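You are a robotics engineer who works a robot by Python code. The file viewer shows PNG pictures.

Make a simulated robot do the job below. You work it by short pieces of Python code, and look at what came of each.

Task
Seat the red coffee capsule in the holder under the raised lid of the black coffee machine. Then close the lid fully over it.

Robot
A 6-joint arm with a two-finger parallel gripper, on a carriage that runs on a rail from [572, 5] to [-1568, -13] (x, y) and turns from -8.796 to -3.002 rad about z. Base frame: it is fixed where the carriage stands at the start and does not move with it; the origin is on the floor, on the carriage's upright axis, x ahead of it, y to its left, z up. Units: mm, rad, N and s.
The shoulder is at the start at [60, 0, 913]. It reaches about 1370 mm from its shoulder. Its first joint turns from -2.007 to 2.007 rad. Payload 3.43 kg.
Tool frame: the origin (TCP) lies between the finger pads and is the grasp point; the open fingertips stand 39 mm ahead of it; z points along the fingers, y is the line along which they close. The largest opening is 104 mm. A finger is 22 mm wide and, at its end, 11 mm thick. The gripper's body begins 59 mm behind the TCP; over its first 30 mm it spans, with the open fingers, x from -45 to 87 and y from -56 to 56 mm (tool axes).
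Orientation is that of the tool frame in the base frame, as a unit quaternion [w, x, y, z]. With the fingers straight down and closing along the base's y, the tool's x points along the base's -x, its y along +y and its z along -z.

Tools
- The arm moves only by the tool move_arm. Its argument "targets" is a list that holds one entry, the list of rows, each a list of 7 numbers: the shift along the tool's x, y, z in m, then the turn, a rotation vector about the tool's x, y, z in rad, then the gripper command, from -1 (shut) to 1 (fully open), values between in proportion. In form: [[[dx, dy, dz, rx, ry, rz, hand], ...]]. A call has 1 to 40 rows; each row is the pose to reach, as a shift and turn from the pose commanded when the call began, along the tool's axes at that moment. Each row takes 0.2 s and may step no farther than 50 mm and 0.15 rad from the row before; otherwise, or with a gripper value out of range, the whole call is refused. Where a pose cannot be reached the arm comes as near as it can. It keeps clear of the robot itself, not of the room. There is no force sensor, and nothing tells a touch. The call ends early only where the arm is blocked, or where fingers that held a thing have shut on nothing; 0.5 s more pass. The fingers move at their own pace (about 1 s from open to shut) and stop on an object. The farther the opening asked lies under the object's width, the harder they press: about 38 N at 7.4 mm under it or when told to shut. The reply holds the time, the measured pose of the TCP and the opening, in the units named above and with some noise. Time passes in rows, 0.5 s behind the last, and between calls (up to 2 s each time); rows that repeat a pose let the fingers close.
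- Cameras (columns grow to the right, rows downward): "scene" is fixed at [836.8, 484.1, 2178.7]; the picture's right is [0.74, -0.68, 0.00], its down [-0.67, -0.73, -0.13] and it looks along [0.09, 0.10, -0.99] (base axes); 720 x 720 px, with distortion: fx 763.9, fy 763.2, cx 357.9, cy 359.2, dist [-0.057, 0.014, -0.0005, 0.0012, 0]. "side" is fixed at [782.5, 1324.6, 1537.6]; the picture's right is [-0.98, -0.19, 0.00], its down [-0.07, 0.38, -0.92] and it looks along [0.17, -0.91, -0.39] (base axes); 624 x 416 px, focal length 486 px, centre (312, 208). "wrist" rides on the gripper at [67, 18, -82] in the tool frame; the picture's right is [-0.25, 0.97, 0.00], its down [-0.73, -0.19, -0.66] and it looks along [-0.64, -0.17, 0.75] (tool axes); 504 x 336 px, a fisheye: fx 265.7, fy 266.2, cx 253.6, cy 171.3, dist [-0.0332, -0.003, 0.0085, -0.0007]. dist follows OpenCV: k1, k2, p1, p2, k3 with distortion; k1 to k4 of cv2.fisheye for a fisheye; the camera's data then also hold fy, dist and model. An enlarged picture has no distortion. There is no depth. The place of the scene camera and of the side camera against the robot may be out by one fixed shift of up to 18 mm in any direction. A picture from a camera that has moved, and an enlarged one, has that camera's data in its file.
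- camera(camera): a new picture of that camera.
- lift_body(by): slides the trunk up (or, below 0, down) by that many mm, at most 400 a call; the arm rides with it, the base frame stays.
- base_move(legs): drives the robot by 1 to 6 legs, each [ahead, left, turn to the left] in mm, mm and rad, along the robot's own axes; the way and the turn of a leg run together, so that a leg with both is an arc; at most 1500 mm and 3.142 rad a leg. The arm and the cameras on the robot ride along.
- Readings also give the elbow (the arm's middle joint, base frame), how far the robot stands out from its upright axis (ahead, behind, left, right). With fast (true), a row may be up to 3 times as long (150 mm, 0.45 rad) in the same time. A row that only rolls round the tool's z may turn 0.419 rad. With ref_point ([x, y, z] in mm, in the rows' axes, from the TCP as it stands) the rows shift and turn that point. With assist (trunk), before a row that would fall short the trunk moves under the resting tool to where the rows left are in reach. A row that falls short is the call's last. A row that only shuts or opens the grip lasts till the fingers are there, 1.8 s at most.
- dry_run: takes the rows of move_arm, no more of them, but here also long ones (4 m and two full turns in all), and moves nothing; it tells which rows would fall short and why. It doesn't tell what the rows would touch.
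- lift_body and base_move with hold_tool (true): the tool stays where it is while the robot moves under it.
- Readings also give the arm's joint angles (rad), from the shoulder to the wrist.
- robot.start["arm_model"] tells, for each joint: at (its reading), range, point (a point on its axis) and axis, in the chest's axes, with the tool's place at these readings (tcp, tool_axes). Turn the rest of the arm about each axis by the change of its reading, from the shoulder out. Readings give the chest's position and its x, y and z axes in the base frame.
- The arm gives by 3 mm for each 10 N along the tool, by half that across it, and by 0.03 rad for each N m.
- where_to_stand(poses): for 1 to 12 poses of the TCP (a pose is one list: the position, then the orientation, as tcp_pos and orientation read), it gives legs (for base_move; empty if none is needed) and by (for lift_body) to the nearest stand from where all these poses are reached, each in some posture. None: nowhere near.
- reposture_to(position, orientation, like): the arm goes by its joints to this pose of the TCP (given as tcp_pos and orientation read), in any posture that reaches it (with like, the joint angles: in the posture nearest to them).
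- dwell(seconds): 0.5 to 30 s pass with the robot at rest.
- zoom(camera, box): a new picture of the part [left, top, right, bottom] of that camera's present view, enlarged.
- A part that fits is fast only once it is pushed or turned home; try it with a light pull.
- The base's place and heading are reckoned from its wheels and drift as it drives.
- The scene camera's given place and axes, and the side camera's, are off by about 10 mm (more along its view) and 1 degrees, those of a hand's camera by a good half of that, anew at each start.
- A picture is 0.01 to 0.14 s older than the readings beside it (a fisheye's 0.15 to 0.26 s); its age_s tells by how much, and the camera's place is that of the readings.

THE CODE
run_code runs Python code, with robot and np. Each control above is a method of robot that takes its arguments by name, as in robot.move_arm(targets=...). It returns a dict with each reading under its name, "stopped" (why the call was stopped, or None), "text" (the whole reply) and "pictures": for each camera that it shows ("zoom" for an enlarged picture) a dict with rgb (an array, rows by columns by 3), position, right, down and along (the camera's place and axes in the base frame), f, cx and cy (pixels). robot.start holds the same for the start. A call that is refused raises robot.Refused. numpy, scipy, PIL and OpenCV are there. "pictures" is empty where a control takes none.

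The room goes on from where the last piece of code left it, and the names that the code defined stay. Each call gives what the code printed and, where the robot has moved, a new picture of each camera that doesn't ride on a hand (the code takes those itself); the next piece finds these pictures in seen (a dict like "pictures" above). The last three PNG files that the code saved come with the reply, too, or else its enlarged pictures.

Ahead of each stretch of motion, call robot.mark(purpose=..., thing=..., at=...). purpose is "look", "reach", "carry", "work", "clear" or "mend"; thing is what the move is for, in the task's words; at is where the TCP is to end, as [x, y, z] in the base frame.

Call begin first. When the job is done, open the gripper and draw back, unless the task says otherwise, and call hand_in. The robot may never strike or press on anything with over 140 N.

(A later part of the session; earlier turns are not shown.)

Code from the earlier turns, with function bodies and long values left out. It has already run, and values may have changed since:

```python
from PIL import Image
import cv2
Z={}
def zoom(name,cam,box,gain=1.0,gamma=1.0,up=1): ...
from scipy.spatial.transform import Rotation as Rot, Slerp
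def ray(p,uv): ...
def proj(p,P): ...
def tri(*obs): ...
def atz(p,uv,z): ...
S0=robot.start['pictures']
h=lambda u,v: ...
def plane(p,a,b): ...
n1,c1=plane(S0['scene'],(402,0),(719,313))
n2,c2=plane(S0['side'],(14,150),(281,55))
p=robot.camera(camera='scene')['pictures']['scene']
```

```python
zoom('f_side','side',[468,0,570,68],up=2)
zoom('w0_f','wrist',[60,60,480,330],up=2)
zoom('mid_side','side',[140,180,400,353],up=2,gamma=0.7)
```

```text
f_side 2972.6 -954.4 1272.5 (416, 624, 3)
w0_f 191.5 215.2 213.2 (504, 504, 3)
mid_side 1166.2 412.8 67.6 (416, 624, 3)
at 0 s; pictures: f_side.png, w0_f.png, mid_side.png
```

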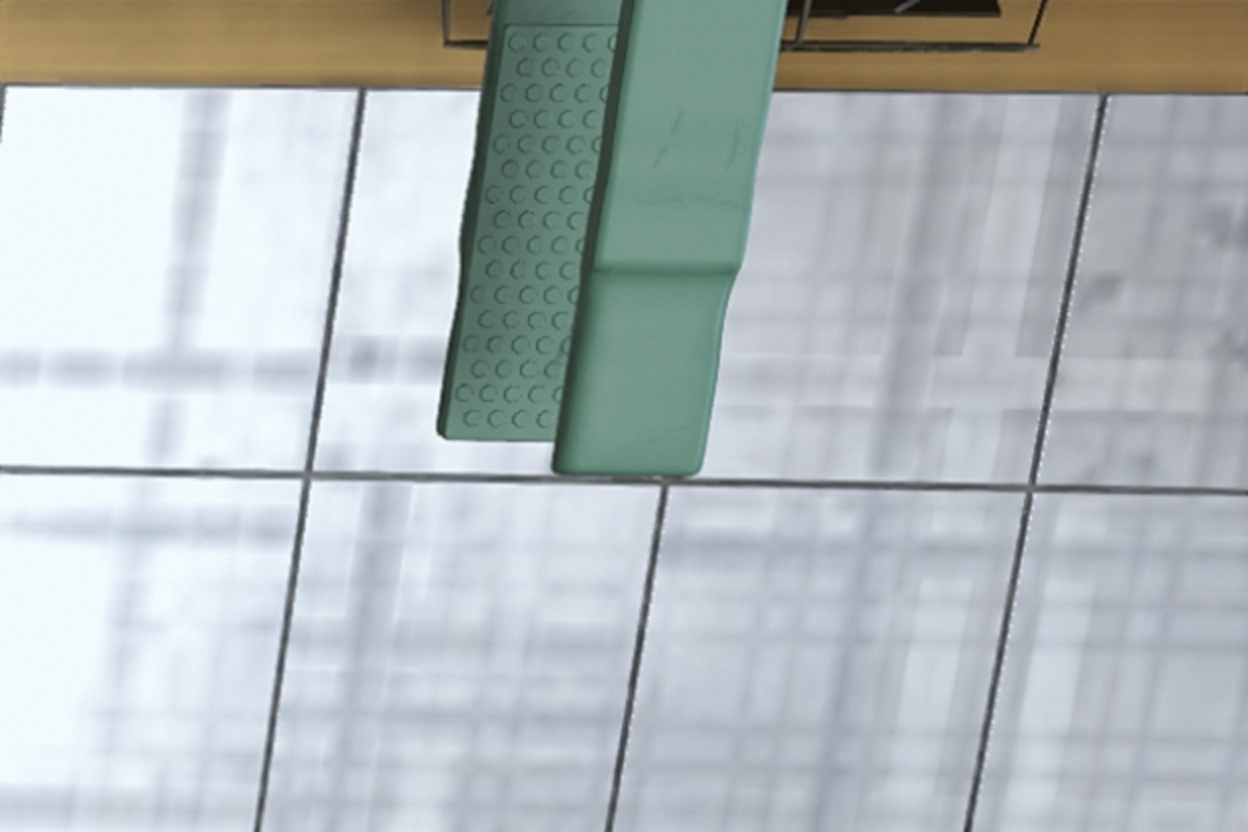

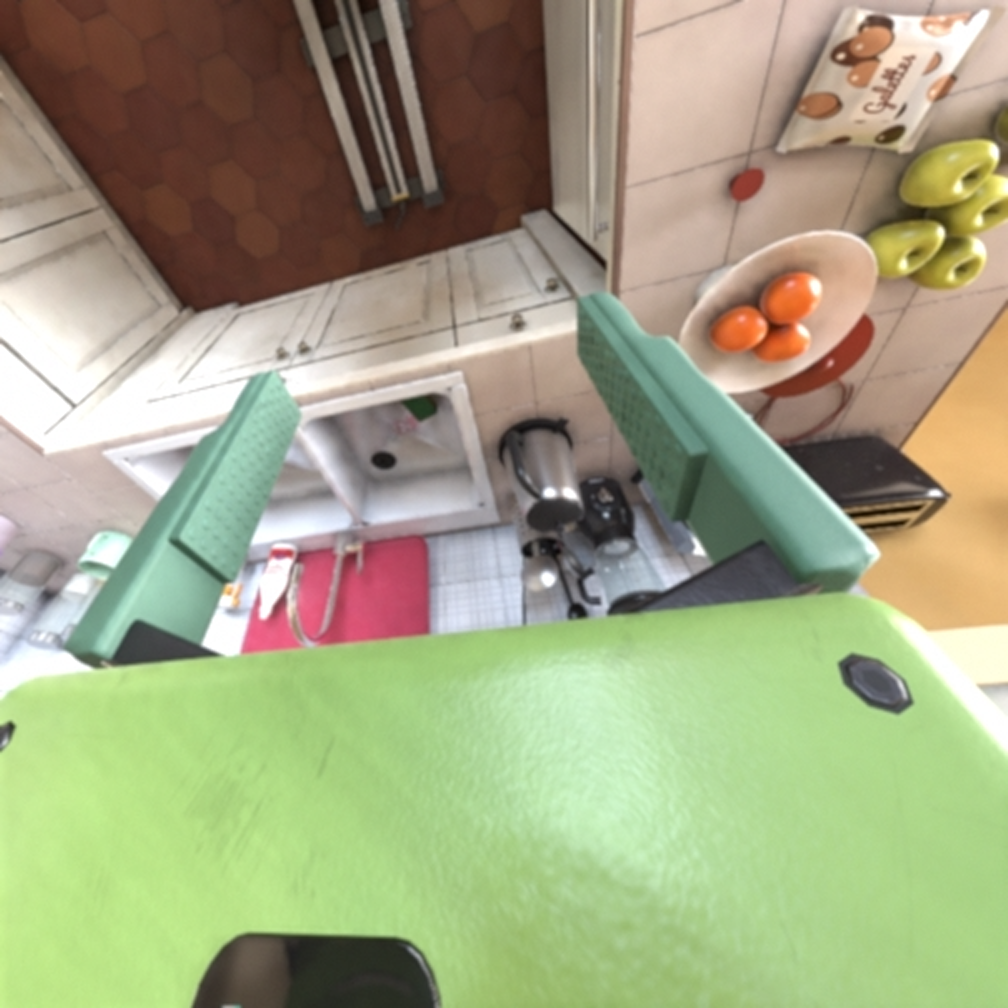

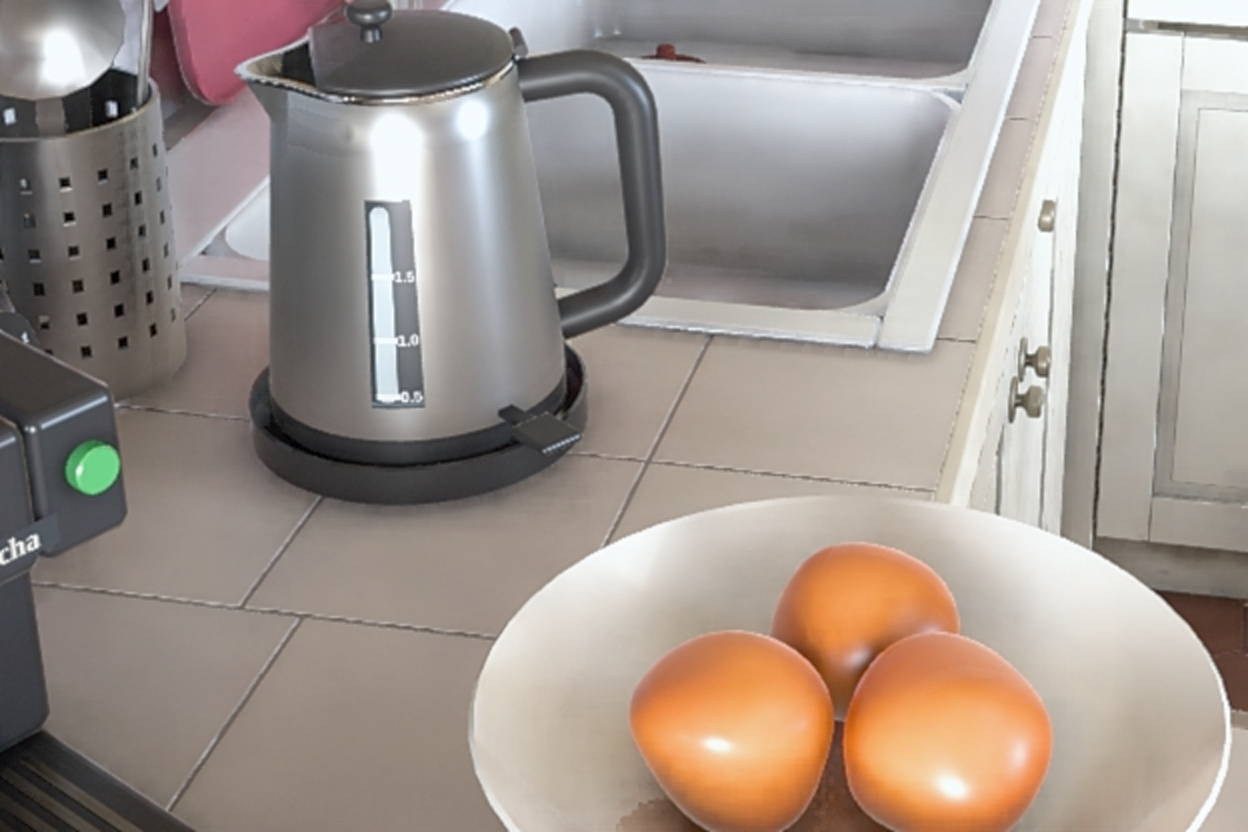

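```python
from scipy.optimize import least_squares
def q2R(q): return Rot.from_quat([q[1],q[2],q[3],q[0]]).as_matrix()
def R2q(R):
    q=Rot.from_matrix(R).as_quat();return [float(q[3]),float(q[0]),float(q[1]),float(q[2])]
def kind(p):
    if np.linalg.norm(p['position']-S0['scene']['position'])<5: return 0
    if np.linalg.norm(p['position']-S0['side']['position'])<5: return 1
    return 2
CAL=np.zeros((3,6))
def cor(p,cal=None):
    cal=CAL if cal is None else cal
    c=cal[kind(p)]
    A=np.stack([p['right'],p['down'],p['along']],1)
    q={k:v for k,v in p.items()}
    q['position']=p['position']+A@c[:3]
    B=A@Rot.from_rotvec(c[3:]).as_matrix()
    q['right'],q['down'],q['along']=B.T
    return q
sc=S0['scene'];sd=S0['side']
F={ # name:(group,[(pic,uv,sigma px)])
'T1':('c',[(Z['cap_side'],(418,299),2),(Z['cap_scene'],(258,433),2),(Z['w0_cap'],h(290,788),1)]),
'T2':('c',[(sc,h(316,1044),.6),(Z['w0_cap'],h(342,542),1)]),
'T3':('c',[(sc,h(158,1188),.6),(Z['w0_cap'],h(431,150),1)]),
'T4':('c',[(sc,h(177,884),.6),(Z['w0_cap'],h(595,455),1)]),
'T5':('c',[(sc,h(21,1027),.6),(Z['w0_cap'],h(773,3),1)]),
'T6':('c',[(sc,h(45,730),.6),(Z['w0_cap'],h(885,353),1)]),
'K1':('c',[(sc,h(1109,886),.6),(Z['mid_side'],h(646,461),1),(Z['w0_ket'],h(224,103),1)]),
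'K2':('c',[(sc,h(1098,610),.6),(Z['mid_side'],h(241,606),1),(Z['w0_ket'],h(476,218),1)]),
'K3':('c',[(sc,h(1070,634),.6),(Z['mid_side'],h(301,616),1),(Z['w0_ket'],h(479,186),1)]),
'cap':('k',[(Z['cap_side'],(300,199),2),(Z['cap_scene'],(361,357),2),(Z['w0_cap'],h(284,831),1)]),
'dcap':('k',[(sc,h(219,1187),.7),(Z['w0_cap'],h(371,282),1.5),(sd,h(1234,783),2)]),
'kknob':(None,[(sc,h(1363,747),1.5),(Z['mid_side'],h(369,4),3),(Z['w0_ket'],h(304,524),2)]),
'sink':(None,[(sc,h(1124,1130),1),(Z['mid_side'],h(930,349),2),(Z['w0_f'],h(462,371),1)]),
'button':(None,[(Z['head_side'],h(1001,438),2),(Z['head_scene'],(164,601),3)]),
'hFL':('h',[(Z['head_side'],h(488,540),3),(Z['head_scene'],(109,162),5)]),
'hFR':('h',[(Z['head_side'],h(1012,298),3),(Z['head_scene'],(236,616),5)]),
'hBR':('h',[(Z['head_side'],h(782,180),3),(Z['head_scene'],(596,525),5)]),
'hBL':('h',[(Z['head_side'],h(258,387),3),(Z['head_scene'],(462,76),5)]),
}
P0=np.array(robot.start['tcp_pos']);R0=q2R(robot.start['orientation'])
T0=lambda *v:P0+R0@np.array(v,float)
KN=[(T0(0,57.5,39),Z['f_side'],h(627,474),3),(T0(-11,-52,39),Z['f_side'],h(443,439),3),
    (T0(11,-52,39),Z['w0_f'],h(273,371),1.5),(T0(-11,-52,39),Z['w0_f'],h(302,411),1.5),
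    (T0(11,52,39),Z['w0_f'],h(579,296),1.5),(T0(-11,52,39),Z['w0_f'],h(578,352),1.5)]
def BA(verbose=True):
    global CAL,PT,GZ
    names=list(F);groups=sorted({F[n][0] for n in names if F[n][0]})
    X0=np.array([tri(*[(cor(p),uv) for p,uv,s in F[n][1]])[0] for n in names])
    g0=[np.mean([X0[i,2] for i,n in enumerate(names) if F[n][0]==g]) for g in groups]
    sig=np.array([[12,12,18,.015,.015,.015]]*2+[[5,5,7,.009,.009,.009]])
    def res(x,show=False):
        cal=x[:18].reshape(3,6)*sig;gz=x[18:18+len(groups)];X=x[18+len(groups):].reshape(-1,3)
        r=[x[:18]];cache={}
        def C(p):
            if id(p) not in cache: cache[id(p)]=cor(p,cal)
            return cache[id(p)]
        for n,P in zip(names,X):
            g,ob=F[n]
            e=[(proj(C(p),P)[0]-uv)/s for p,uv,s in ob];r+=e
            if g: r.append([(P[2]-gz[groups.index(g)])/0.5])
            if show: print(n,P.round(1),np.round(e,1).tolist())
        for P,p,uv,s in KN:
            e=(proj(C(p),P)[0]-uv)/s;r.append(e)
            if show: print('known',P.round(1),e.round(1))
        return np.concatenate(r)
    s=least_squares(res,np.concatenate([(CAL/sig).ravel(),g0,X0.ravel()]))
    CAL=s.x[:18].reshape(3,6)*sig;GZ=dict(zip(groups,s.x[18:18+len(groups)]));PT=dict(zip(names,s.x[18+len(groups):].reshape(-1,3)))
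    sdv=np.sqrt(np.diag(np.linalg.inv(s.jac.T@s.jac)))
    if verbose: res(s.x,True)
    print(CAL,GZ,'cost',s.cost)
    print({n:v.round(1).tolist() for n,v in zip(names,sdv[18+len(groups):].reshape(-1,3)) if n in('cap','button')})
BA()
```

```text
T1 [693.2 621.  899.2] [[-0.2, -0.5], [-0.5, -0.6], [-1.9, -1.2]]
T2 [521.7 620.4 899.2] [[0.1, 0.1], [0.3, 0.1]]
T3 [350.9 619.4 899.1] [[0.3, 0.4], [0.7, 0.2]]
T4 [520.6 796.2 899.2] [[0.0, -0.0], [-0.0, -0.1]]
T5 [350.4 793.4 899.1] [[1.4, -0.5], [0.2, -0.7]]
T6 [518.8 970.9 899.3] [[-1.2, -0.0], [-0.8, 0.3]]
K1 [1085.2  279.   899.1] [[0.1, -0.1], [0.3, -0.0], [0.1, 0.3]]
K2 [1238.7  449.7  899.3] [[-0.0, 0.8], [-0.5, 0.5], [0.0, 0.1]]
K3 [1207.5  451.   899.2] [[0.2, 0.4], [0.0, 0.2], [0.5, 0.4]]
cap [729.5 614.3 923.9] [[-0.3, -0.2], [-0.3, 0.1], [0.2, 0.3]]
dcap [397.7 584.3 924.1] [[0.6, 0.4], [0.3, 0.1], [0.4, 1.9]]
kknob [1227.9  266.5 1138.4] [[-0.2, 0.0], [0.2, 0.5], [-0.1, 0.6]]
sink [956.6 131.4 903.9] [[-0.3, 0.1], [-0.3, -0.1], [-0.3, 0.2]]
button [1184.2  652.6 1098.9] [[0.4, 0.1], [0.2, -0.3]]
hFL [1242.4  738.1 1120.1] [[-0.0, -0.4], [-0.2, -0.1]]
hFR [1187.7  634.6 1120.3] [[0.7, 1.0], [0.6, -0.4]]
hBR [1265.3  592.8 1120.2] [[-0.4, -0.0], [-0.1, 0.4]]
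hBL [1320.5  696.3 1120.1] [[-0.0, -0.4], [-0.2, -0.1]]
known [ 579.1  216.5 1476.3] [-0.1 -0.1]
known [ 589.9  107.  1476.3] [ 0.4 -0.4]
known [ 567.9  107.  1476.3] [ 0.7 -1.5]
known [ 589.9  107.  1476.3] [0.6 0.7]
known [ 568.1  211.  1476.3] [-0.8 -0.4]
known [ 590.1  211.  1476.3] [-0.3  0.9]
[[ -1.107  15.943  23.85    0.001   0.001  -0.001]
 [-10.787   0.339  10.592   0.005   0.002  -0.01 ]
 [  1.393  -2.714   1.958   0.004   0.003   0.   ]] {'c': np.float64(899.1789040466566), 'h': np.float64(1120.202081060695), 'k': np.float64(924.0001744849937)} cost 17.299892767497347
{'cap': [2.9, 5.4, 5.9], 'button': [6.5, 6.1, 5.2]}
at 0 s; pictures: none, as the robot has not moved
```

```python
def redmask(p):
    im=p['rgb'].astype(float);r,g,b=im[...,0],im[...,1],im[...,2]
    return ((r>1.75*g)&(r>1.75*b)&(r>30)).astype(np.uint8)
def contour(m,near=None):
    cs,_=cv2.findContours(m,cv2.RETR_EXTERNAL,cv2.CHAIN_APPROX_NONE)
    return max(cs,key=cv2.contourArea)[:,0].astype(float)
def circ(P):
    A=np.c_[2*P[:,:2],np.ones(len(P))];s=np.linalg.lstsq(A,(P[:,:2]**2).sum(1),rcond=None)[0]
    return s[:2],np.sqrt(s[2]+s[:2]@s[:2])
c=contour(redmask(Z['cap_scene']));pc=cor(Z['cap_scene'])
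P=np.array([atz(pc,uv,GZ['k']) for uv in c]);cc,r=circ(P);rr=np.linalg.norm(P[:,:2]-cc,axis=1);print('capsule',cc,r,rr.min(),rr.max())
# bowl
bs=[h(477,690),h(660,512),h(837,690),h(660,867),h(530,562),h(785,815)]
bd=[h(471,735),h(1230,725),h(850,496),h(600,547),h(1100,555)]
for z in range(1000,1070,10):
    print(z,circ(np.array([atz(cor(sc),u,z) for u in bs])),circ(np.array([atz(cor(Z['mid_side']),u,z) for u in bd]+[atz(cor(sd),h(640,759),z)])))
HC=np.mean([PT[k] for k in('hFL','hFR','hBL','hBR')],0)
d=(PT['hBL']+PT['hBR']-PT['hFL']-PT['hFR']);l=(PT['hBL']-PT['hBR']+PT['hFL']-PT['hFR'])
print(HC,np.degrees(np.arctan2(d[1],d[0])),np.degrees(np.arctan2(l[1],l[0]))-90)
psi=np.radians(-28.1)
MR=Rot.from_euler('z',psi).as_matrix()
toM=lambda P:(np.array(P)-HC)@MR
frM=lambda P:np.array(P,float)@MR.T+HC
hs=cor(Z['head_scene'])
for n,uv in dict(a=(270,467),b=(460,417),c=(230,325),d=(258,430),e=(230,280),f=(410,231),g=(418,262),hh=(448,390),i=(120,147),j=(440,68)).items():
    print(n,toM(atz(hs,uv,HC[2])))
for dz in (15,20,25,30,35): print(dz,toM(atz(hs,(386,290),HC[2]-dz)),toM(atz(hs,(421,426),HC[2]-dz)),toM(atz(hs,(232,327),HC[2]-dz)))
def atM(p,uv,ax,val):
    o,dd=ray(p,uv);o=toM(o);dd=dd@MR;return o+dd*(val-o[ax])/dd[ax]
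ls=cor(Z['lid_side'])
print('lid TL',atM(ls,h(214,327),1,59),'TR',atM(ls,h(647,210),1,-59),'BL',atM(ls,h(285,758),1,59),'BR',atM(ls,h(692,615),1,-59))
for w in (22,25,28): print('tab',atM(ls,h(308,187),1,w),atM(ls,h(520,137),1,-w),atM(ls,h(316,263),1,w),atM(ls,h(526,211),1,-w))
```

```text
capsule [729.677 614.435] 21.62901184908566 21.316248608530703 22.039010221639636
1000 (array([914.975, 637.305]), np.float64(137.80724009005343)) (array([919.896, 593.367]), np.float64(142.09601388724568))
1010 (array([914.216, 635.901]), np.float64(136.61199689570932)) (array([917.552, 606.942]), np.float64(139.4309109284172))
1020 (array([913.457, 634.498]), np.float64(135.41675370135926)) (array([915.207, 620.517]), np.float64(136.76580796958373))
1030 (array([912.697, 633.094]), np.float64(134.22151050701254)) (array([912.863, 634.092]), np.float64(134.1007050107536))
1040 (array([911.938, 631.691]), np.float64(133.02626731266582)) (array([910.518, 647.667]), np.float64(131.43560205192702))
1050 (array([911.178, 630.288]), np.float64(131.83102411831646)) (array([908.174, 661.243]), np.float64(128.77049909309068))
1060 (array([910.419, 628.884]), np.float64(130.63578092397057)) (array([905.83 , 674.818]), np.float64(126.10539613426424))
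[1253.965  665.433 1120.202] -28.214140719787682 -27.9754446211899
a [-27.054 -25.087   0.   ]
b [ 20.36  -24.305   0.   ]
c [-26.871  11.528   0.   ]
d [-27.373 -15.484   0.   ]
e [-23.86   22.444   0.   ]
f [21.43  23.657  0.   ]
g [21.173 15.645  0.   ]
hh [ 19.413 -17.096   0.   ]
i [-40.642  61.447   0.   ]
j [39.691 61.729  0.   ]
15 [ 16.142  16.259 -15.   ] [ 15.022 -19.161 -15.   ] [-22.759  16.434 -15.   ]
20 [ 17.588  18.095 -20.   ] [ 16.462 -17.495 -20.   ] [-21.499  18.271 -20.   ]
25 [ 19.034  19.931 -25.   ] [ 17.903 -15.828 -25.   ] [-20.239  20.108 -25.   ]
30 [ 20.479  21.767 -30.   ] [ 19.343 -14.161 -30.   ] [-18.979  21.945 -30.   ]
35 [ 21.925  23.603 -35.   ] [ 20.783 -12.494 -35.   ] [-17.719  23.781 -35.   ]
lid TL [ 80.629  59.    142.728] TR [ 82.268 -59.    144.245] BL [94.841 59.    16.439] BR [ 92.828 -59.     16.857]
tab [ 99.913  22.    166.531] [ 71.974 -22.    175.543] [104.212  22.    144.803] [ 75.636 -22.    154.381]
tab [ 92.679  25.    168.727] [ 78.152 -25.    173.672] [ 96.939  25.    147.193] [ 81.842 -25.    152.344]
tab [ 85.445  28.    170.923] [ 84.329 -28.    171.801] [ 89.667  28.    149.582] [ 88.049 -28.    150.306]
at 0 s; pictures: none, as the robot has not moved
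```

```python
AM=robot.start['arm_model']
def FK(q,chest,full=False):
    R=np.eye(3);t=np.zeros(3);pts=[]
    for i in range(7):
        a=np.array(AM['axis'][i],float);p=np.array(AM['point'][i],float)
        pts.append(R@p+t+chest)
        if np.linalg.norm(a)<.5: continue
        Ri=Rot.from_rotvec(a/np.linalg.norm(a)*(q[i]-AM['at'][i])).as_matrix()
        t=t+R@(p-Ri@p);R=R@Ri
    P=R@np.array(AM['tcp'])+t+chest;Rt=R@np.array(AM['tool_axes']).T
    return (P,Rt,pts) if full else (P,Rt)
def IK(P,Rt,chest,q0):
    idx=[0,1,3,4,5,6]
    def f(x):
        q=np.zeros(7);q[idx]=x;p,r=FK(q,chest)
        return np.r_[(p-P)/300,Rot.from_matrix(r@Rt.T).as_rotvec()]
    s=least_squares(f,np.array(q0,float)[idx]);q=np.zeros(7);q[idx]=s.x;return q,s.cost
def ori(az,tilt,roll=0):
    a,t=np.radians([az,tilt])
    z=np.array([np.sin(t)*np.cos(a),np.sin(t)*np.sin(a),-np.cos(t)]);y=np.array([-np.sin(a),np.cos(a),0]);x=np.cross(y,z)
    return np.stack([x,y,z],1)@Rot.from_euler('z',roll,degrees=True).as_matrix()
poses=[((729.6,614.4,922),ori(25,45)),((1251,666,1130),ori(25,45)),((1355,611,1288),ori(45,88)),(frM((-55,0,32)),ori(45,60))]
for cx,cz in ((200,914),(250,914),(300,914)):
    q=np.array(robot.start['joint angles'])
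    print(cx,cz)
    for tip,R in poses:
        q,c=IK(np.array(tip)-39*R[:,2],R,np.array([cx,0,cz]),q);pts=FK(q,np.array([cx,0,cz]),True)[2]
        print(q,round(c,6),pts[3].round(),pts[5].round())
print(robot.where_to_stand(poses=[list(map(float,np.array(t)-39*R[:,2]))+R2q(R) for t,R in poses])['text'])
print('packet',tri((cor(Z['cap_side']),(427,300)),(cor(Z['cap_scene']),(190,364))),tri((cor(Z['cap_side']),(404,339)),(cor(Z['cap_scene']),(177,309))))
print('blender',tri((cor(Z['lid_side']),h(535,130)),(cor(Z['w0_ket']),h(570,800))))
zoom('rob','side',[520,240,624,350],up=1)
```

```text
200 914
[-1.053  0.508  0.     2.178 -2.041  0.476  2.555] 0.0 [ 446.  327. 1494.] [ 567.  539. 1101.]
[-0.619  0.865  0.     0.843 -3.351 -0.667  3.437] 0.0 [ 712.  322. 1326.] [1089.  590. 1309.]
[-0.441  0.856  0.     0.89  -4.346  0.37   4.309] 0.0 [ 759.  235. 1331.] [1176.  432. 1297.]
[-0.596  0.752  0.     1.154 -5.581  0.255  5.502] 0.0 [ 678.  284. 1386.] [1050.  536. 1279.]
250 914
[-1.125  0.489  0.     2.228 -2.     0.517  2.583] 0.0 [ 467.  330. 1501.] [ 567.  539. 1101.]
[-0.649  0.781  0.     1.024 -6.559  0.579  6.667] 0.0 [ 723.  313. 1371.] [1089.  590. 1309.]
[-0.463  0.768  0.     1.081 -7.234 -0.4    7.183] 0.0 [ 769.  229. 1378.] [1176.  432. 1297.]
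[-0.627  0.686  0.     1.291 -8.579 -0.183  8.507] 0.0 [ 693.  278. 1418.] [1050.  536. 1279.]
300 914
[-1.204  0.473  0.     2.269 -1.947  0.556  2.605] 0.0 [ 488.  332. 1507.] [ 567.  539. 1101.]
[-0.681  0.711  0.     1.171 -6.638  0.516  6.769] 0.0 [ 737.  306. 1406.] [1089.  590. 1309.]
[-0.487  0.693  0.     1.238 -7.052 -0.436  6.993] 0.0 [ 781.  223. 1415.] [1176.  432. 1297.]
[-0.66   0.627  0.     1.412 -8.348 -0.123  8.288] 0.0 [ 710.  272. 1445.] [1050.  536. 1279.]
legs: None
by: None
packet (array([694.043, 644.357, 920.311]), [0.1, 0.1]) (array([700.847, 658.22 , 917.914]), [0.2, 0.2])
blender (array([1449.83 ,  406.222, 1227.364]), [2.0, 2.0])
rob 1837.6 -555.9 -121.0 (416, 624, 3)
at 0 s; pictures: scene, side, rob.png
```

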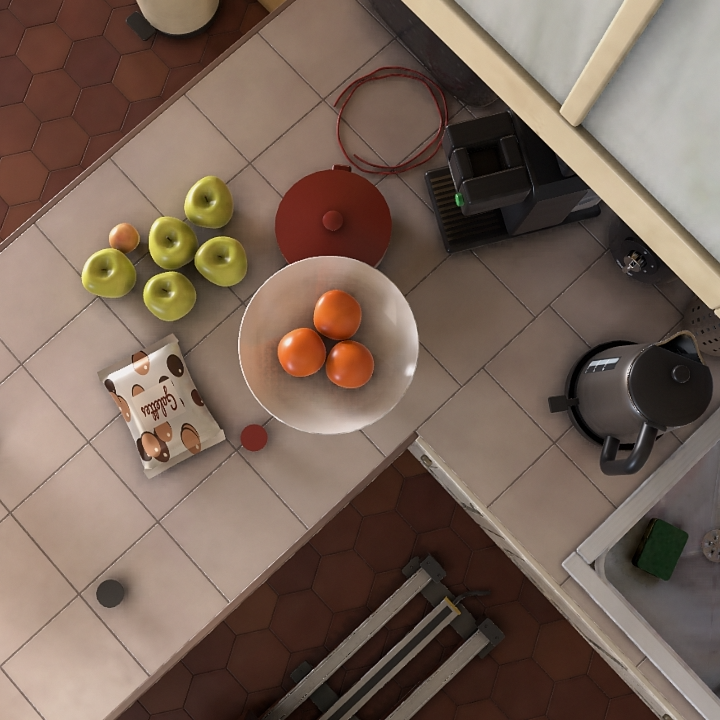

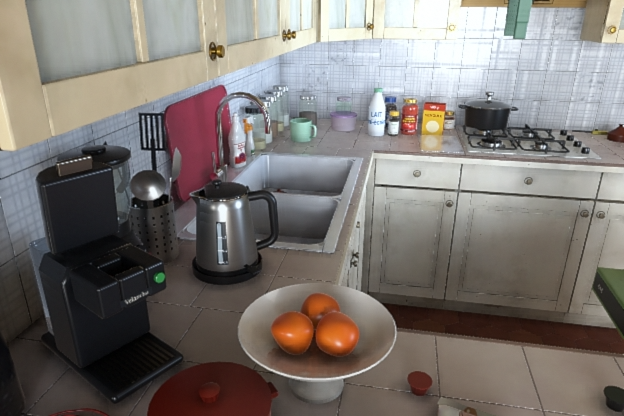

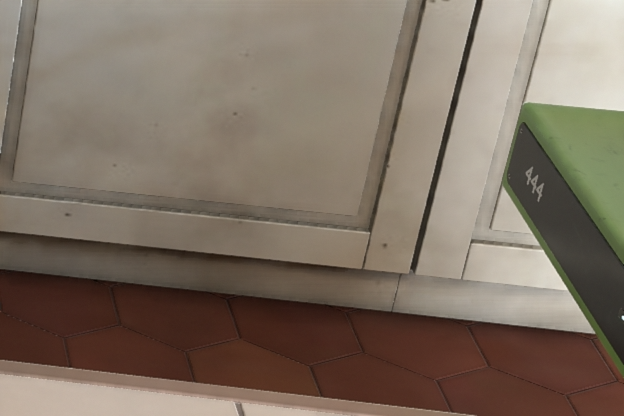

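```python
def PZ(t,R): return list(map(float,np.array(t)-39*R[:,2]))+R2q(R)
for t,R in poses:
    print(robot.where_to_stand(poses=[PZ(t,R)])['text'].replace('\n',' '))
def IK2(P,R,chest,sgn=1):
    W=P-214.5*R[:,2]-chest-np.array([60,0,0]);az=np.arctan2(W[1],W[0]);r=np.hypot(W[0],W[1]);D=np.hypot(r,W[2])
    L1=np.hypot(100.05,684.3);L2=np.hypot(443.14,131.9)
    c=(L1**2+D**2-L2**2)/(2*L1*D)
    if abs(c)>1: return None
    e1=np.arctan2(W[2],r)+np.arccos(c);e2=np.arctan2(W[2]-L1*np.sin(e1),r-L1*np.cos(e1))
    q1=AM['at'][1]+np.arctan2(684.3,100.05)-e1
    dn=np.arctan2(131.9,443.14)-e2
    q3=AM['at'][3]+dn-(q1-AM['at'][1])
    el=np.arcsin(.1878)-dn
    B=Rot.from_euler('ZY',[az,-el]).as_matrix()
    Rl=B.T@R@np.array([[0,0,1],[0,1,0],[-1,0,0.]]).T
    a,b,cc=Rot.from_matrix(Rl).as_euler('XYX')
    if sgn<0: a=(a+2*np.pi)%(2*np.pi)-np.pi;b=-b;cc=(cc+2*np.pi)%(2*np.pi)-np.pi
    return np.array([-az,q1,0,q3,a,b,cc])
print(IK2(P0,R0,np.array([0,0,914.])))
for th in (38,45):
  for cx,cz in ((200,914),(250,800),(300,750),(350,700),(400,650)):
    print(th,cx,cz)
    for tip,R in [((729.6,614.4,922),ori(55,th)),((1251,666,1130),ori(55,th)),((1355,611,1288),ori(52,88)),(frM((-55,0,32)),ori(55,55))]:
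        print('   ',IK2(np.array(tip)-39*R[:,2],R,np.array([cx,0,cz])))
```

```text
legs: [[0.0, 0.0, -0.524]] by: 0.0
legs: [[367.1, 3.0, 0.0], [0.0, 0.0, 0.524]] by: 100.0
legs: [[367.1, 3.0, 0.0], [0.0, 0.0, 0.262]] by: 100.0
legs: [[231.1, 1.9, 0.0], [0.0, 0.0, 0.262]] by: 300.0
[-0.297  0.078  0.     1.305  0.001  1.761  0.299]
38 200 914
    [-0.908  0.479  0.     2.17   2.953  0.173 -2.997]
    [-0.538  0.958  0.     0.591  0.305  0.996 -0.509]
    [-0.413  0.885  0.     0.827  1.755  0.504 -1.8  ]
    [-0.563  0.785  0.     1.043  0.718  0.503 -0.889]
38 250 800
    [-0.975  0.311  0.     2.128 -0.225  0.041  0.236]
    [-0.564  0.884  0.     0.506  0.265  1.141 -0.431]
    [-0.433  0.782  0.     0.804  1.522  0.474 -1.534]
    [-0.591  0.686  0.     1.001  0.55   0.6   -0.686]
38 300 750
    [-1.048  0.228  0.     2.121 -0.394  0.142  0.461]
    [-0.591  0.784  0.     0.617  0.249  1.124 -0.405]
    [-0.456  0.688  0.     0.889  1.504  0.453 -1.514]
    [-0.622  0.607  0.     1.048  0.492  0.612 -0.612]
38 350 700
    [-1.129  0.154  0.     2.097 -0.421  0.256  0.542]
    [-0.621  0.703  0.     0.675  0.227  1.138 -0.367]
    [-0.481  0.606  0.     0.944  1.442  0.431 -1.445]
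    [-0.657  0.536  0.     1.074  0.424  0.637 -0.526]
38 400 650
    [-1.216  0.089  0.     2.057 -0.434  0.381  0.61 ]
    [-0.654  0.637  0.     0.698  0.202  1.174 -0.323]
    [-0.508  0.532  0.     0.976  1.335  0.411 -1.329]
    [-0.694  0.473  0.     1.08   0.351  0.676 -0.433]
45 200 914
    [-0.906  0.487  0.     2.233  3.034  0.365 -3.079]
    [-0.529  0.893  0.     0.782  0.434  0.778 -0.633]
    [-0.413  0.885  0.     0.827  1.755  0.504 -1.8  ]
    [-0.563  0.785  0.     1.043  0.718  0.503 -0.889]
45 250 800
    [-0.975  0.309  0.     2.195 -3.068  0.148  3.08 ]
    [-0.555  0.801  0.     0.735  0.365  0.896 -0.529]
    [-0.433  0.782  0.     0.804  1.522  0.474 -1.534]
    [-0.591  0.686  0.     1.001  0.55   0.6   -0.686]
45 300 750
    [-1.052  0.222  0.     2.189 -2.249  0.084  2.316]
    [-0.582  0.713  0.     0.811  0.34   0.897 -0.49 ]
    [-0.456  0.688  0.     0.889  1.504  0.453 -1.514]
    [-0.622  0.607  0.     1.048  0.492  0.612 -0.612]
45 350 700
    [-1.137  0.143  0.     2.166 -1.155  0.136  1.277]
    [-0.613  0.637  0.     0.857  0.308  0.917 -0.441]
    [-0.481  0.606  0.     0.944  1.442  0.431 -1.445]
    [-0.657  0.536  0.     1.074  0.424  0.637 -0.526]
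45 400 650
    [-1.228  0.074  0.     2.126 -0.834  0.256  1.009]
    [-0.646  0.57   0.     0.876  0.271  0.953 -0.385]
    [-0.508  0.532  0.     0.976  1.335  0.411 -1.329]
    [-0.694  0.473  0.     1.08   0.351  0.676 -0.433]
at 0 s; pictures: scene, side
```

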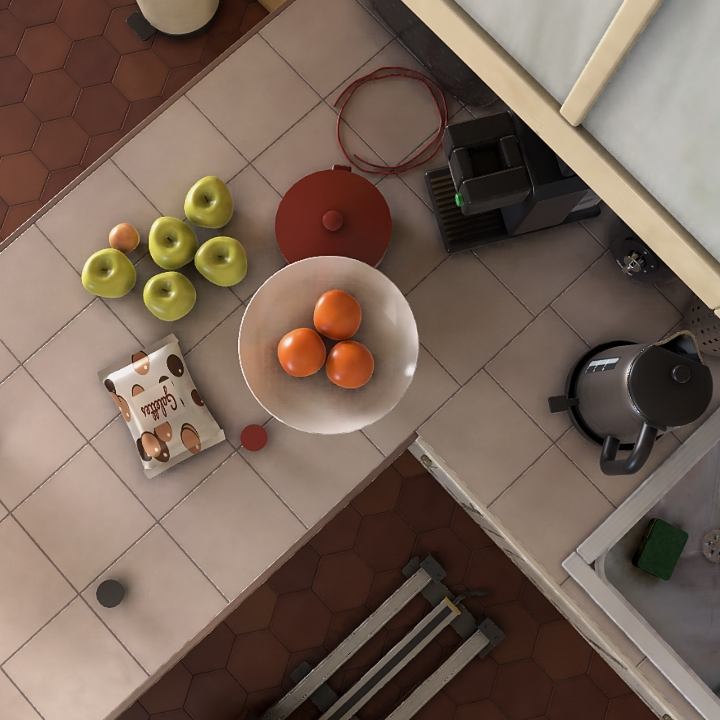

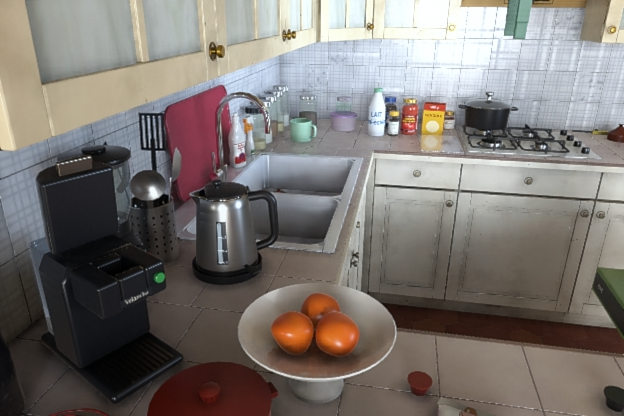

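```python
from scipy.interpolate import CubicSpline, PchipInterpolator
from scipy.spatial.transform import RotationSpline
ST={'P':np.array([579.0,159.8,1515.5]),'R':np.array([[-1.,0,0],[0,1,0],[0,0,-1]]),'w':104.,'r':robot.start}
def rows_of(path):
    out=[]
    for P,R,w in path:
        out.append([float(v) for v in np.r_[ST['R'].T@(P-ST['P'])/1000,Rot.from_matrix(ST['R'].T@R).as_rotvec(),np.clip(w/52-1,-1,1)]])
    return out
def plan(wps,v=35,om=0.1,ease=True):
    "smooth path through TCP waypoints (P,R,w)"
    W=[(ST['P'],ST['R'],ST['w'])]+[(np.array(a,float),b,c) for a,b,c in wps]
    seg=[max(np.linalg.norm(b[0]-a[0])/v,Rot.from_matrix(a[1].T@b[1]).magnitude()/om,.3) for a,b in zip(W,W[1:])]
    s=np.r_[0,np.cumsum(seg)]
    fp=PchipInterpolator(s,np.array([w[0] for w in W]));fw=PchipInterpolator(s,[w[2] for w in W])
    fr=PchipInterpolator(s,np.array([Rot.from_matrix(W[0][1].T@w[1]).as_rotvec() for w in W]))
    n=int(np.ceil(s[-1]))+(2 if ease else 0)
    k=np.arange(n);sp=np.minimum(1,np.minimum(k+1,n-k)/3) if ease else np.ones(n)
    u=np.cumsum(sp)/sp.sum()*s[-1]
    return [(fp(x),W[0][1]@Rot.from_rotvec(fr(x)).as_matrix(),float(fw(x))) for x in u]
def check(path):
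    ch=np.array(ST['r']['chest position']);Q=np.array([IK2(P,R,ch) for P,R,w in path])
    print('rows',len(path),'min',Q.min(0),'max',Q.max(0),'step',np.abs(np.diff(Q,axis=0)).max(0) if len(Q)>1 else 0)
def report(r):
    ST['r']=r
    print('stopped',r['stopped'],'t',r['time'],'tcp',r['tcp_pos'],'w',r['grip_width'],'err',np.array(r['tcp_pos'])-ST['P'],Rot.from_matrix(ST['R'].T@q2R(r['orientation'])).as_rotvec(),'q',r['joint angles'],'chest',r['chest position'])
def run(path):
    r=robot.move_arm(targets=[rows_of(path)])
    ST['P'],ST['R'],ST['w']=path[-1];report(r)
    if r['stopped']: print(r['text'])
    return r
RG=ori(30,40);CT=np.array([3.3,0,32.5])
CAP=np.array([729.6,614.4,923.0])
G=CAP-RG@CT
PRE=G-60*RG[:,2]+np.array([0,0,15])
robot.mark(purpose='reach',thing='red coffee capsule',at=G.tolist())
r=robot.lift_body(by=-260);print(r['text'])
ST['P']=ST['P']+[0,0,-260];report(r)
path=plan([(PRE-80*RG[:,2]+[0,-35,10],ori(27,35),68),(PRE,RG,62)],v=40)
check(path)
d=robot.dry_run(targets=[rows_of(path)]);print(d['text'])
```

```text
time: 0.8
tcp_pos: [577.9, 160.0, 1508.6]
orientation: [-0.001, 0.001, 1.0, 0.0]
grip_width: 104.2
joint angles: [-0.3, 0.079, 0.0, 1.302, 0.0, 1.761, 0.3]
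elbow: [157.2, 28.2, 1592.8]
out of reach, approached as far as the arm can: row 1 (row 1: the arm would meet the robot's body; short by 254.0 mm and 0.0 rad)
trunk travel left (down, up): [-523.0, 467.0]
robot x, y, heading: [-1.6, -0.6, 0.001]
stands out: [803.0, 1799.0, 386.0, 247.0]
chest position: [0.9, 0.5, 906.1]
chest axes: [[1.0, 0.0, 0.0], [0.0, 1.0, 0.0], [0.0, 0.0, 1.0]]
stopped None t 0.8 tcp [577.9, 160.0, 1508.6] w 104.2 err [ -1.1   0.2 253.1] [0.    0.002 0.002] q [-0.3, 0.079, 0.0, 1.302, 0.0, 1.761, 0.3] chest [0.9, 0.5, 906.1]
rows 15 min [-0.802  0.072  0.     1.871 -1.277  0.185  0.306] max [-0.326  0.509  0.     1.956 -0.004  1.173  1.488] step [0.073 0.055 0.    0.018 0.225 0.099 0.213]
would fall short: row 1, 2, 3, 4, 5, 6, 7, 8, 9, 10, 11, 12, 13, 14, 15 (row 1: the arm would meet the robot's body; short by 14.0 mm and 0.035 rad; no clear posture reaches the last pose from here; with assist the robot looks for a place from which the rows are in reach)
at 1 s; pictures: scene, side
```

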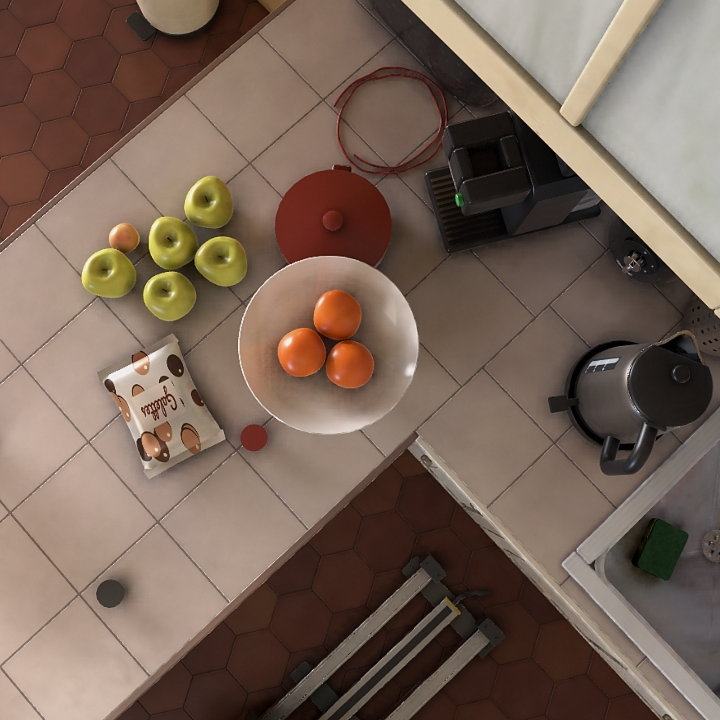

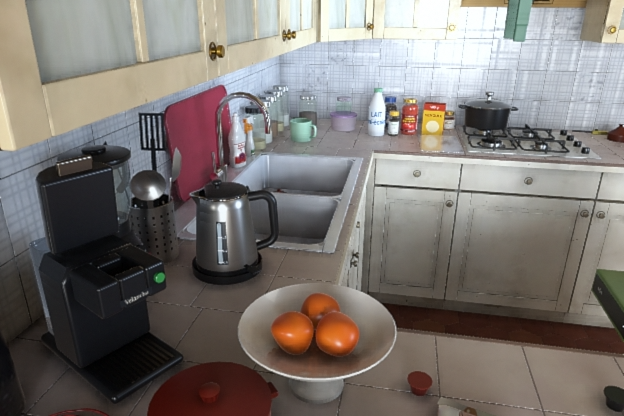

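```python
ST['P']=np.array([578.7,159.9,1509.2])
def dr(path,show=True):
    t=robot.dry_run(targets=[rows_of(path)])['text']
    if show: print(t)
    return t
for dv in ([50,0,0],[-50,0,0],[0,50,0],[0,-50,0],[0,0,50],[0,0,-50],[0,10,0],[200,62,0],[0,0,-300]):
    print(dv,end=' ');dr([(ST['P']+dv,ST['R'],104)])
q0=np.array(ST['r']['joint angles']);ch=np.array([0,0,907.5])
for j in (0,1,3,4,5,6):
    for s in (-.2,.2):
        q=q0.copy();q[j]+=s;P,R=FK(q,ch);print(j,s,end=' ');dr([(P,R,104)])
dr([(PRE,RG,62)])
```

```text
[50, 0, 0] every row is in reach
[-50, 0, 0] would fall short: row 1 (row 1: the arm would meet the robot's body; short by 45.0 mm and 0.0 rad; the last pose is in reach with the trunk moved by 50.0 mm; with assist the robot looks for a place from which the rows are in reach)
[0, 50, 0] would fall short: row 1 (row 1: the arm would meet the robot's body; short by 49.0 mm and 0.0 rad; no clear posture reaches the last pose from here; it does with the tool turned by [0.192, 0.192, 0.0] rad about the base axes; with assist the robot looks for a place from which the rows are in reach)
[0, -50, 0] every row is in reach
[0, 0, 50] every row is in reach
[0, 0, -50] every row is in reach
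[0, 10, 0] would fall short: row 1 (row 1: the arm would meet the robot's body; short by 9.0 mm and 0.0 rad; the last pose is in reach with the trunk moved by 50.0 mm; with assist the robot looks for a place from which the rows are in reach)
[200, 62, 0] every row is in reach
[0, 0, -300] every row is in reach
0 -0.2 would fall short: row 1 (row 1: the arm would meet the robot's body; short by 109.0 mm and 0.209 rad; no clear posture reaches the last pose from here; with assist the robot looks for a place from which the rows are in reach)
0 0.2 every row is in reach
1 -0.2 would fall short: row 1 (row 1: the arm would meet the robot's body; short by 37.0 mm and 0.052 rad; no clear posture reaches the last pose from here; it does with the tool turned by [0.0, 0.262, 0.017] rad about the base axes; with assist the robot looks for a place from which the rows are in reach)
1 0.2 every row is in reach
3 -0.2 every row is in reach
3 0.2 every row is in reach
4 -0.2 every row is in reach
4 0.2 every row is in reach
5 -0.2 every row is in reach
5 0.2 every row is in reach
6 -0.2 every row is in reach
6 0.2 every row is in reach
would fall short: row 1 (row 1: the arm would meet the robot's body; short by 662.0 mm and 0.855 rad; no clear posture reaches the last pose from here; with assist the robot looks for a place from which the rows are in reach)
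at 1 s; pictures: scene, side
```

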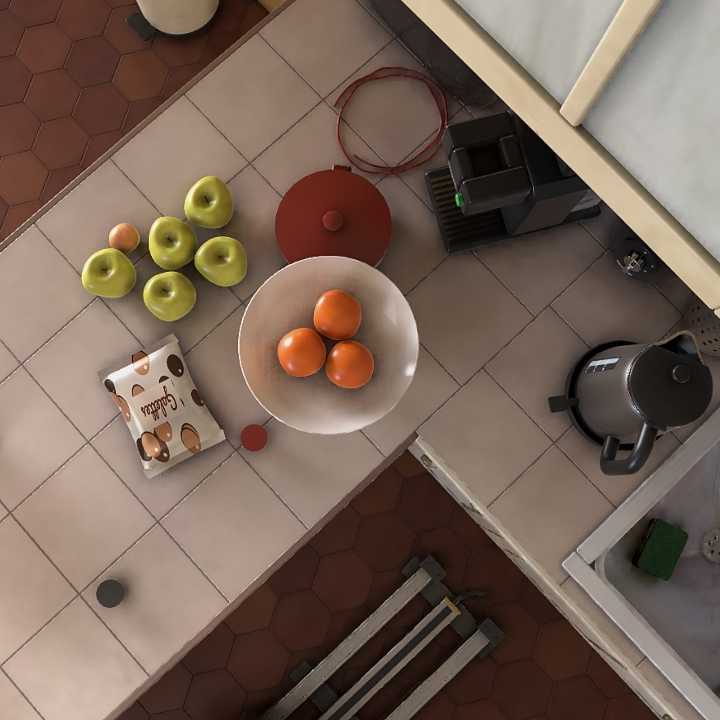

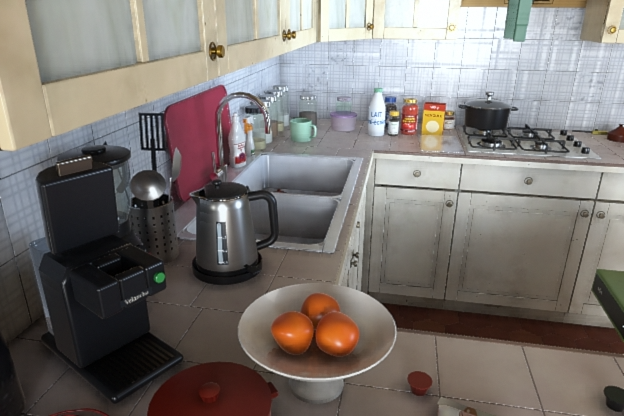

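```python
for j1 in (0.08,0.3,0.5,0.7,0.9):
    q=q0.copy();q[0]=0;q[1]=j1;q[3]=1.5;q[5]=0.9
    path=[FK(q,ch)+(104,)];js=np.arange(-.1,-1.31,-.1)
    for j0 in js:
        q[0]=j0;path.append(FK(q,ch)+(104,))
    print(j1,dr(path,False)[:330])
for az in (30,45):
  for th in (25,40):
    R=ori(az,th);print(az,th,robot.where_to_stand(poses=[PZ(CAP,R),PZ(CAP-80*R[:,2],R)])['text'].replace('\n',' '))
print(robot.where_to_stand(poses=[PZ(t,R) for t,R in poses[1:]])['text'].replace('\n',' '))
zoom('rob2','side',[520,240,624,350],up=1);
```

```text
0.08 would fall short: row 5, 6, 7, 8, 9, 10, 11, 12, 13, 14 (row 5: the arm would meet the robot's body; short by 69.0 mm and 0.105 rad; the last pose is in reach with the trunk moved by 50.0 mm; with assist the robot looks for a place from which the rows are in reach)
0.3 would fall short: row 5, 6, 7, 8, 9, 10, 11, 12, 13, 14 (row 5: the arm would meet the robot's body; short by 79.0 mm and 0.105 rad; the last pose is in reach with the trunk moved by 50.0 mm; with assist the robot looks for a place from which the rows are in reach)
0.5 would fall short: row 5, 6, 7, 8, 9, 10, 11, 12, 13, 14 (row 5: the arm would meet the robot's body; short by 85.0 mm and 0.105 rad; the last pose is in reach with the trunk moved by 50.0 mm; with assist the robot looks for a place from which the rows are in reach)
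0.7 would fall short: row 5, 6, 7, 8, 9, 10, 11, 12, 13, 14 (row 5: the arm would meet the robot's body; short by 88.0 mm and 0.105 rad; the last pose is in reach with the trunk moved by 50.0 mm; with assist the robot looks for a place from which the rows are in reach)
0.9 would fall short: row 5, 6, 7, 8, 9, 10, 11, 12, 13, 14 (row 5: the arm would meet the robot's body; short by 86.0 mm and 0.105 rad; the last pose is in reach with the trunk moved by 50.0 mm; with assist the robot looks for a place from which the rows are in reach)
30 25 legs: [[0.0, 0.0, 0.524]] by: 0.0
30 40 legs: [[0.0, 0.0, 0.524]] by: 0.0
45 25 legs: [[0.0, 0.0, 0.524]] by: 0.0
45 40 legs: [[0.0, 0.0, 0.524]] by: 0.0
legs: [[367.1, 3.0, 0.0], [0.0, 0.0, 0.524]] by: 100.0
rob2 1837.6 -555.9 -121.0 (416, 624, 3)
at 1 s; pictures: scene, side, rob2.png
```

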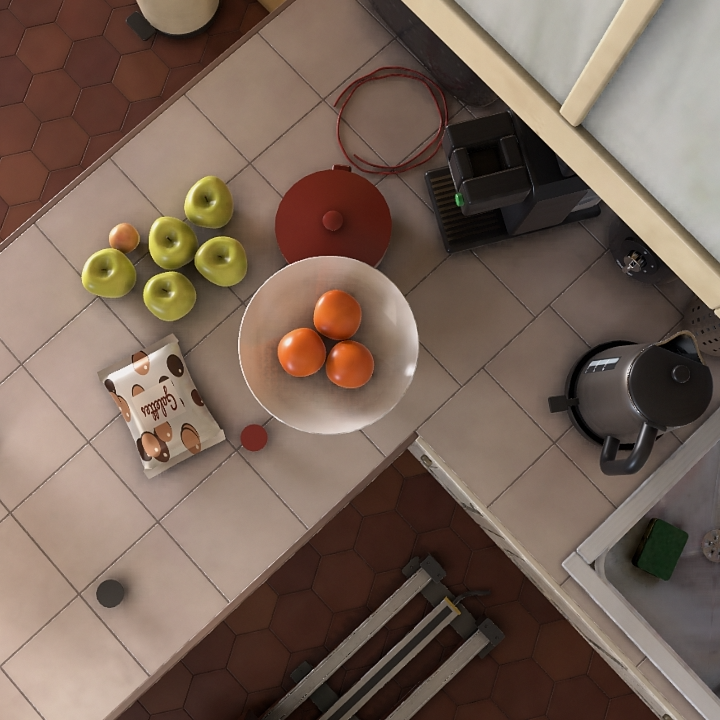

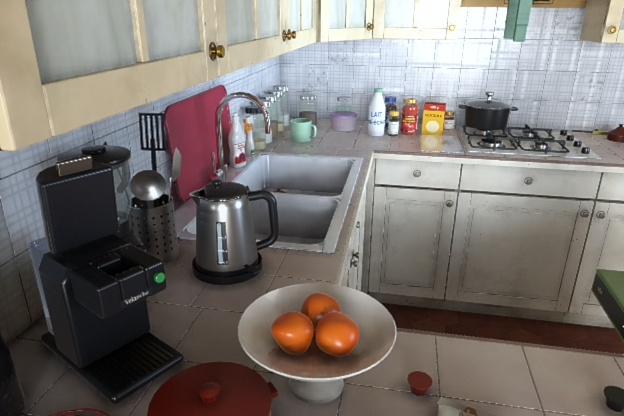

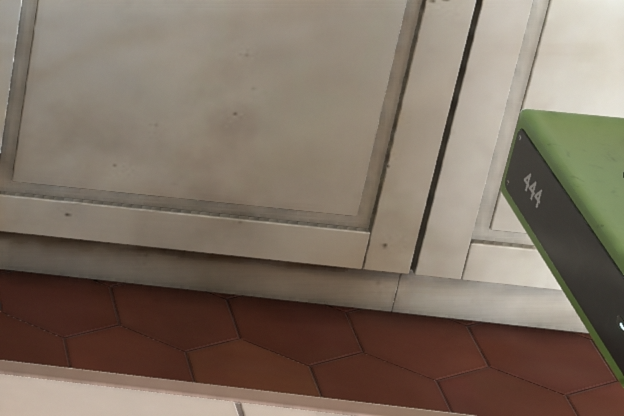

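```python
for dz in (-250,-400):
  for j0 in (-.3,-.2,-.1,0,.1,.2,.3,.5):
    q=np.array([j0,2.0,0,0.35,0,-0.3,0]);P,R=FK(q,ch+[0,0,dz])
    print(dz,j0,P.round(),dr([(P,R,104)],False)[24:230])
q=q0.copy();path=[]
for j0 in np.arange(0,1.5,.1):
    q[0]=j0;path.append(FK(q,ch)+(104,))
dr(path)
```

```text
Traceback (most recent call last):
  File "code15", line 5, in <module>
    print(dz,j0,P.round(),dr([(P,R,104)],False)[24:230])
                          ~~^^^^^^^^^^^^^^^^^^^
  File "code13", line 4, in dr
    t=robot.dry_run(targets=[rows_of(path)])['text']
      ~~~~~~~~~~~~~^^^^^^^^^^^^^^^^^^^^^^^^^
Refused: 1.5701237491736089 is not a number from -1.5 to 1.5
at 1 s; pictures: none, as the robot has not moved
```

```python
for dz in (-250,):
  for j0 in (-.3,-.2,-.1,0,.1,.2,.3):
    q=np.array([j0,1.85,0,0.2,0,-0.3,0]);P,R=FK(q,ch+[0,0,dz])
    print(dz,j0,P.round(),dr([(P,R,104)],False)[24:230])
q=q0.copy();path=[]
for j0 in np.arange(0,1.1,.1):
    q[0]=j0;path.append(FK(q,ch)+(104,))
dr(path)
```

```text
-250 -0.3 [1294.  382.  214.] (row 1: the arm would meet the robot's body; short by 1451.0 mm and 1.379 rad; no clear posture reaches the last pose from here; with assist the robot looks for a place from which the rows are in reach)
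-250 -0.2 [1325.  257.  214.] (row 1: joint 4, 6 at its end (1 is at the shoulder); short by 650.0 mm and 0.611 rad; the last pose is in reach with the trunk moved by -250.0 mm; with assist the robot looks for a place from which the row
-250 -0.1 [1345.  129.  214.] (row 1: joint 4 at its end (1 is at the shoulder); short by 679.0 mm and 0.646 rad; the last pose is in reach with the trunk moved by -250.0 mm; with assist the robot looks for a place from which the rows a
-250 0 [1351.    0.  214.] (row 1: joint 4 at its end (1 is at the shoulder); short by 673.0 mm and 0.611 rad; the last pose is in reach with the trunk moved by -250.0 mm; with assist the robot looks for a place from which the rows a
-250 0.1 [1345. -129.  214.] (row 1: joint 4 at its end (1 is at the shoulder); short by 656.0 mm and 0.628 rad; the last pose is in reach with the trunk moved by -250.0 mm; with assist the robot looks for a place from which the rows a
-250 0.2 [1325. -256.  214.] (row 1: joint 4 at its end (1 is at the shoulder); short by 668.0 mm and 0.628 rad; the last pose is in reach with the trunk moved by -250.0 mm; with assist the robot looks for a place from which the rows a
-250 0.3 [1294. -382.  214.] (row 1: joint 4 at its end (1 is at the shoulder); short by 690.0 mm and 0.628 rad; no clear posture reaches the last pose from here; with assist the robot looks for a place from which the rows are in reach
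would fall short: row 5, 6, 7, 8, 9, 10, 11 (row 5: the arm would meet the robot's body; short by 53.0 mm and 0.105 rad; no clear posture reaches the last pose from here; with assist the robot looks for a place from which the rows are in reach)
at 1 s; pictures: scene, side
```

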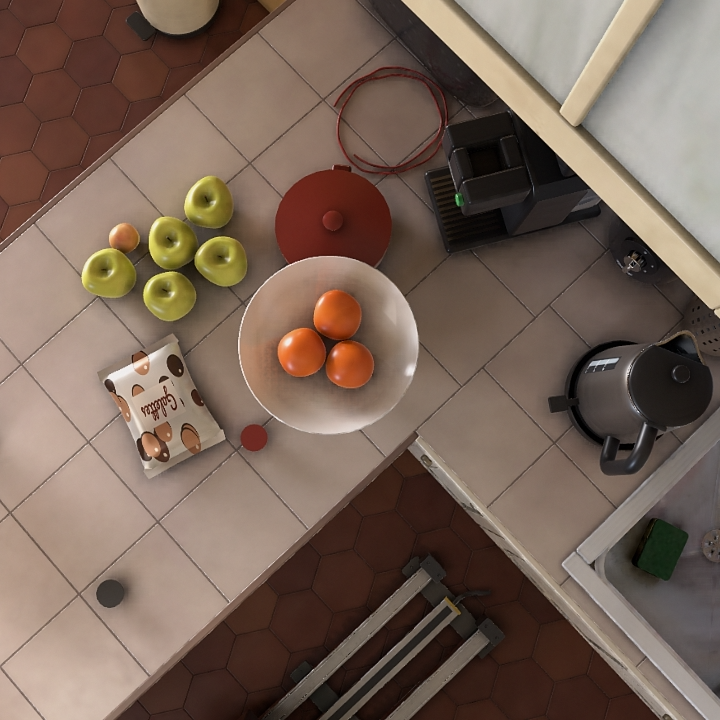

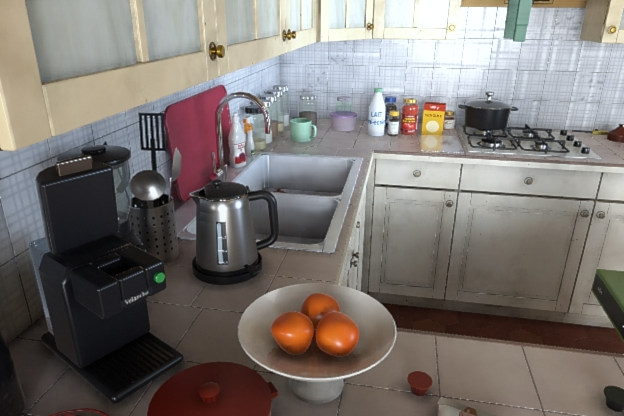

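```python
robot.mark(purpose='reach',thing='red coffee capsule',at=G.tolist())
r=robot.base_move(legs=[[0,0,0.62]]);print(r['text'])
def sync(r):
    ST['P']=np.array(r['tcp_pos']);ST['R']=q2R(r['orientation']);ST['r']=r
sync(r)
def IK3(P,R,ch=None,hd=None):
    ch=np.array(ST['r']['chest position']) if ch is None else np.array(ch,float)
    hd=ST['r']['robot x, y, heading'][2] if hd is None else hd
    H=Rot.from_euler('z',hd).as_matrix()
    return IK2(H.T@(P-ch),H.T@R,np.zeros(3))
def check(path,ch=None):
    Q=np.array([IK3(P,R,ch) for P,R,w in path])
    print('rows',len(path),'min',Q.min(0),'max',Q.max(0),'step',np.abs(np.diff(Q,axis=0)).max(0) if len(Q)>1 else 0)
path=plan([(PRE+[0,0,300],RG,62)],v=40)
check(path);t=dr(path)
print(IK3(G,RG,[0,0,607]),IK3(G,RG,[0,0,657]))
```

```text
time: 2.9
tcp_pos: [377.5, 466.3, 1509.7]
orientation: [0.0, -0.306, 0.952, 0.0]
grip_width: 104.2
joint angles: [-0.3, 0.079, 0.0, 1.304, 0.0, 1.759, 0.3]
elbow: [107.6, 112.7, 1593.5]
trunk travel left (down, up): [-522.0, 468.0]
robot x, y, heading: [-2.5, 1.3, 0.623]
stands out: [733.0, 1548.0, 1146.0, 572.0]
chest position: [1.0, 0.5, 906.2]
chest axes: [[0.8128, 0.5825, 0.0], [-0.5825, 0.8128, 0.0], [0.0001, 0.0, 1.0]]
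rows 12 min [-0.29   0.08   0.     1.312 -0.252  0.633  0.269] max [-0.133  0.297  0.     1.542 -0.008  1.727  0.384] step [0.02  0.031 0.    0.03  0.035 0.115 0.029]
every row is in reach
[-0.12   0.372  0.     1.559 -0.275  0.542  0.407] [-0.12   0.394  0.     1.635 -0.329  0.448  0.468]
at 3 s; pictures: scene, side
```

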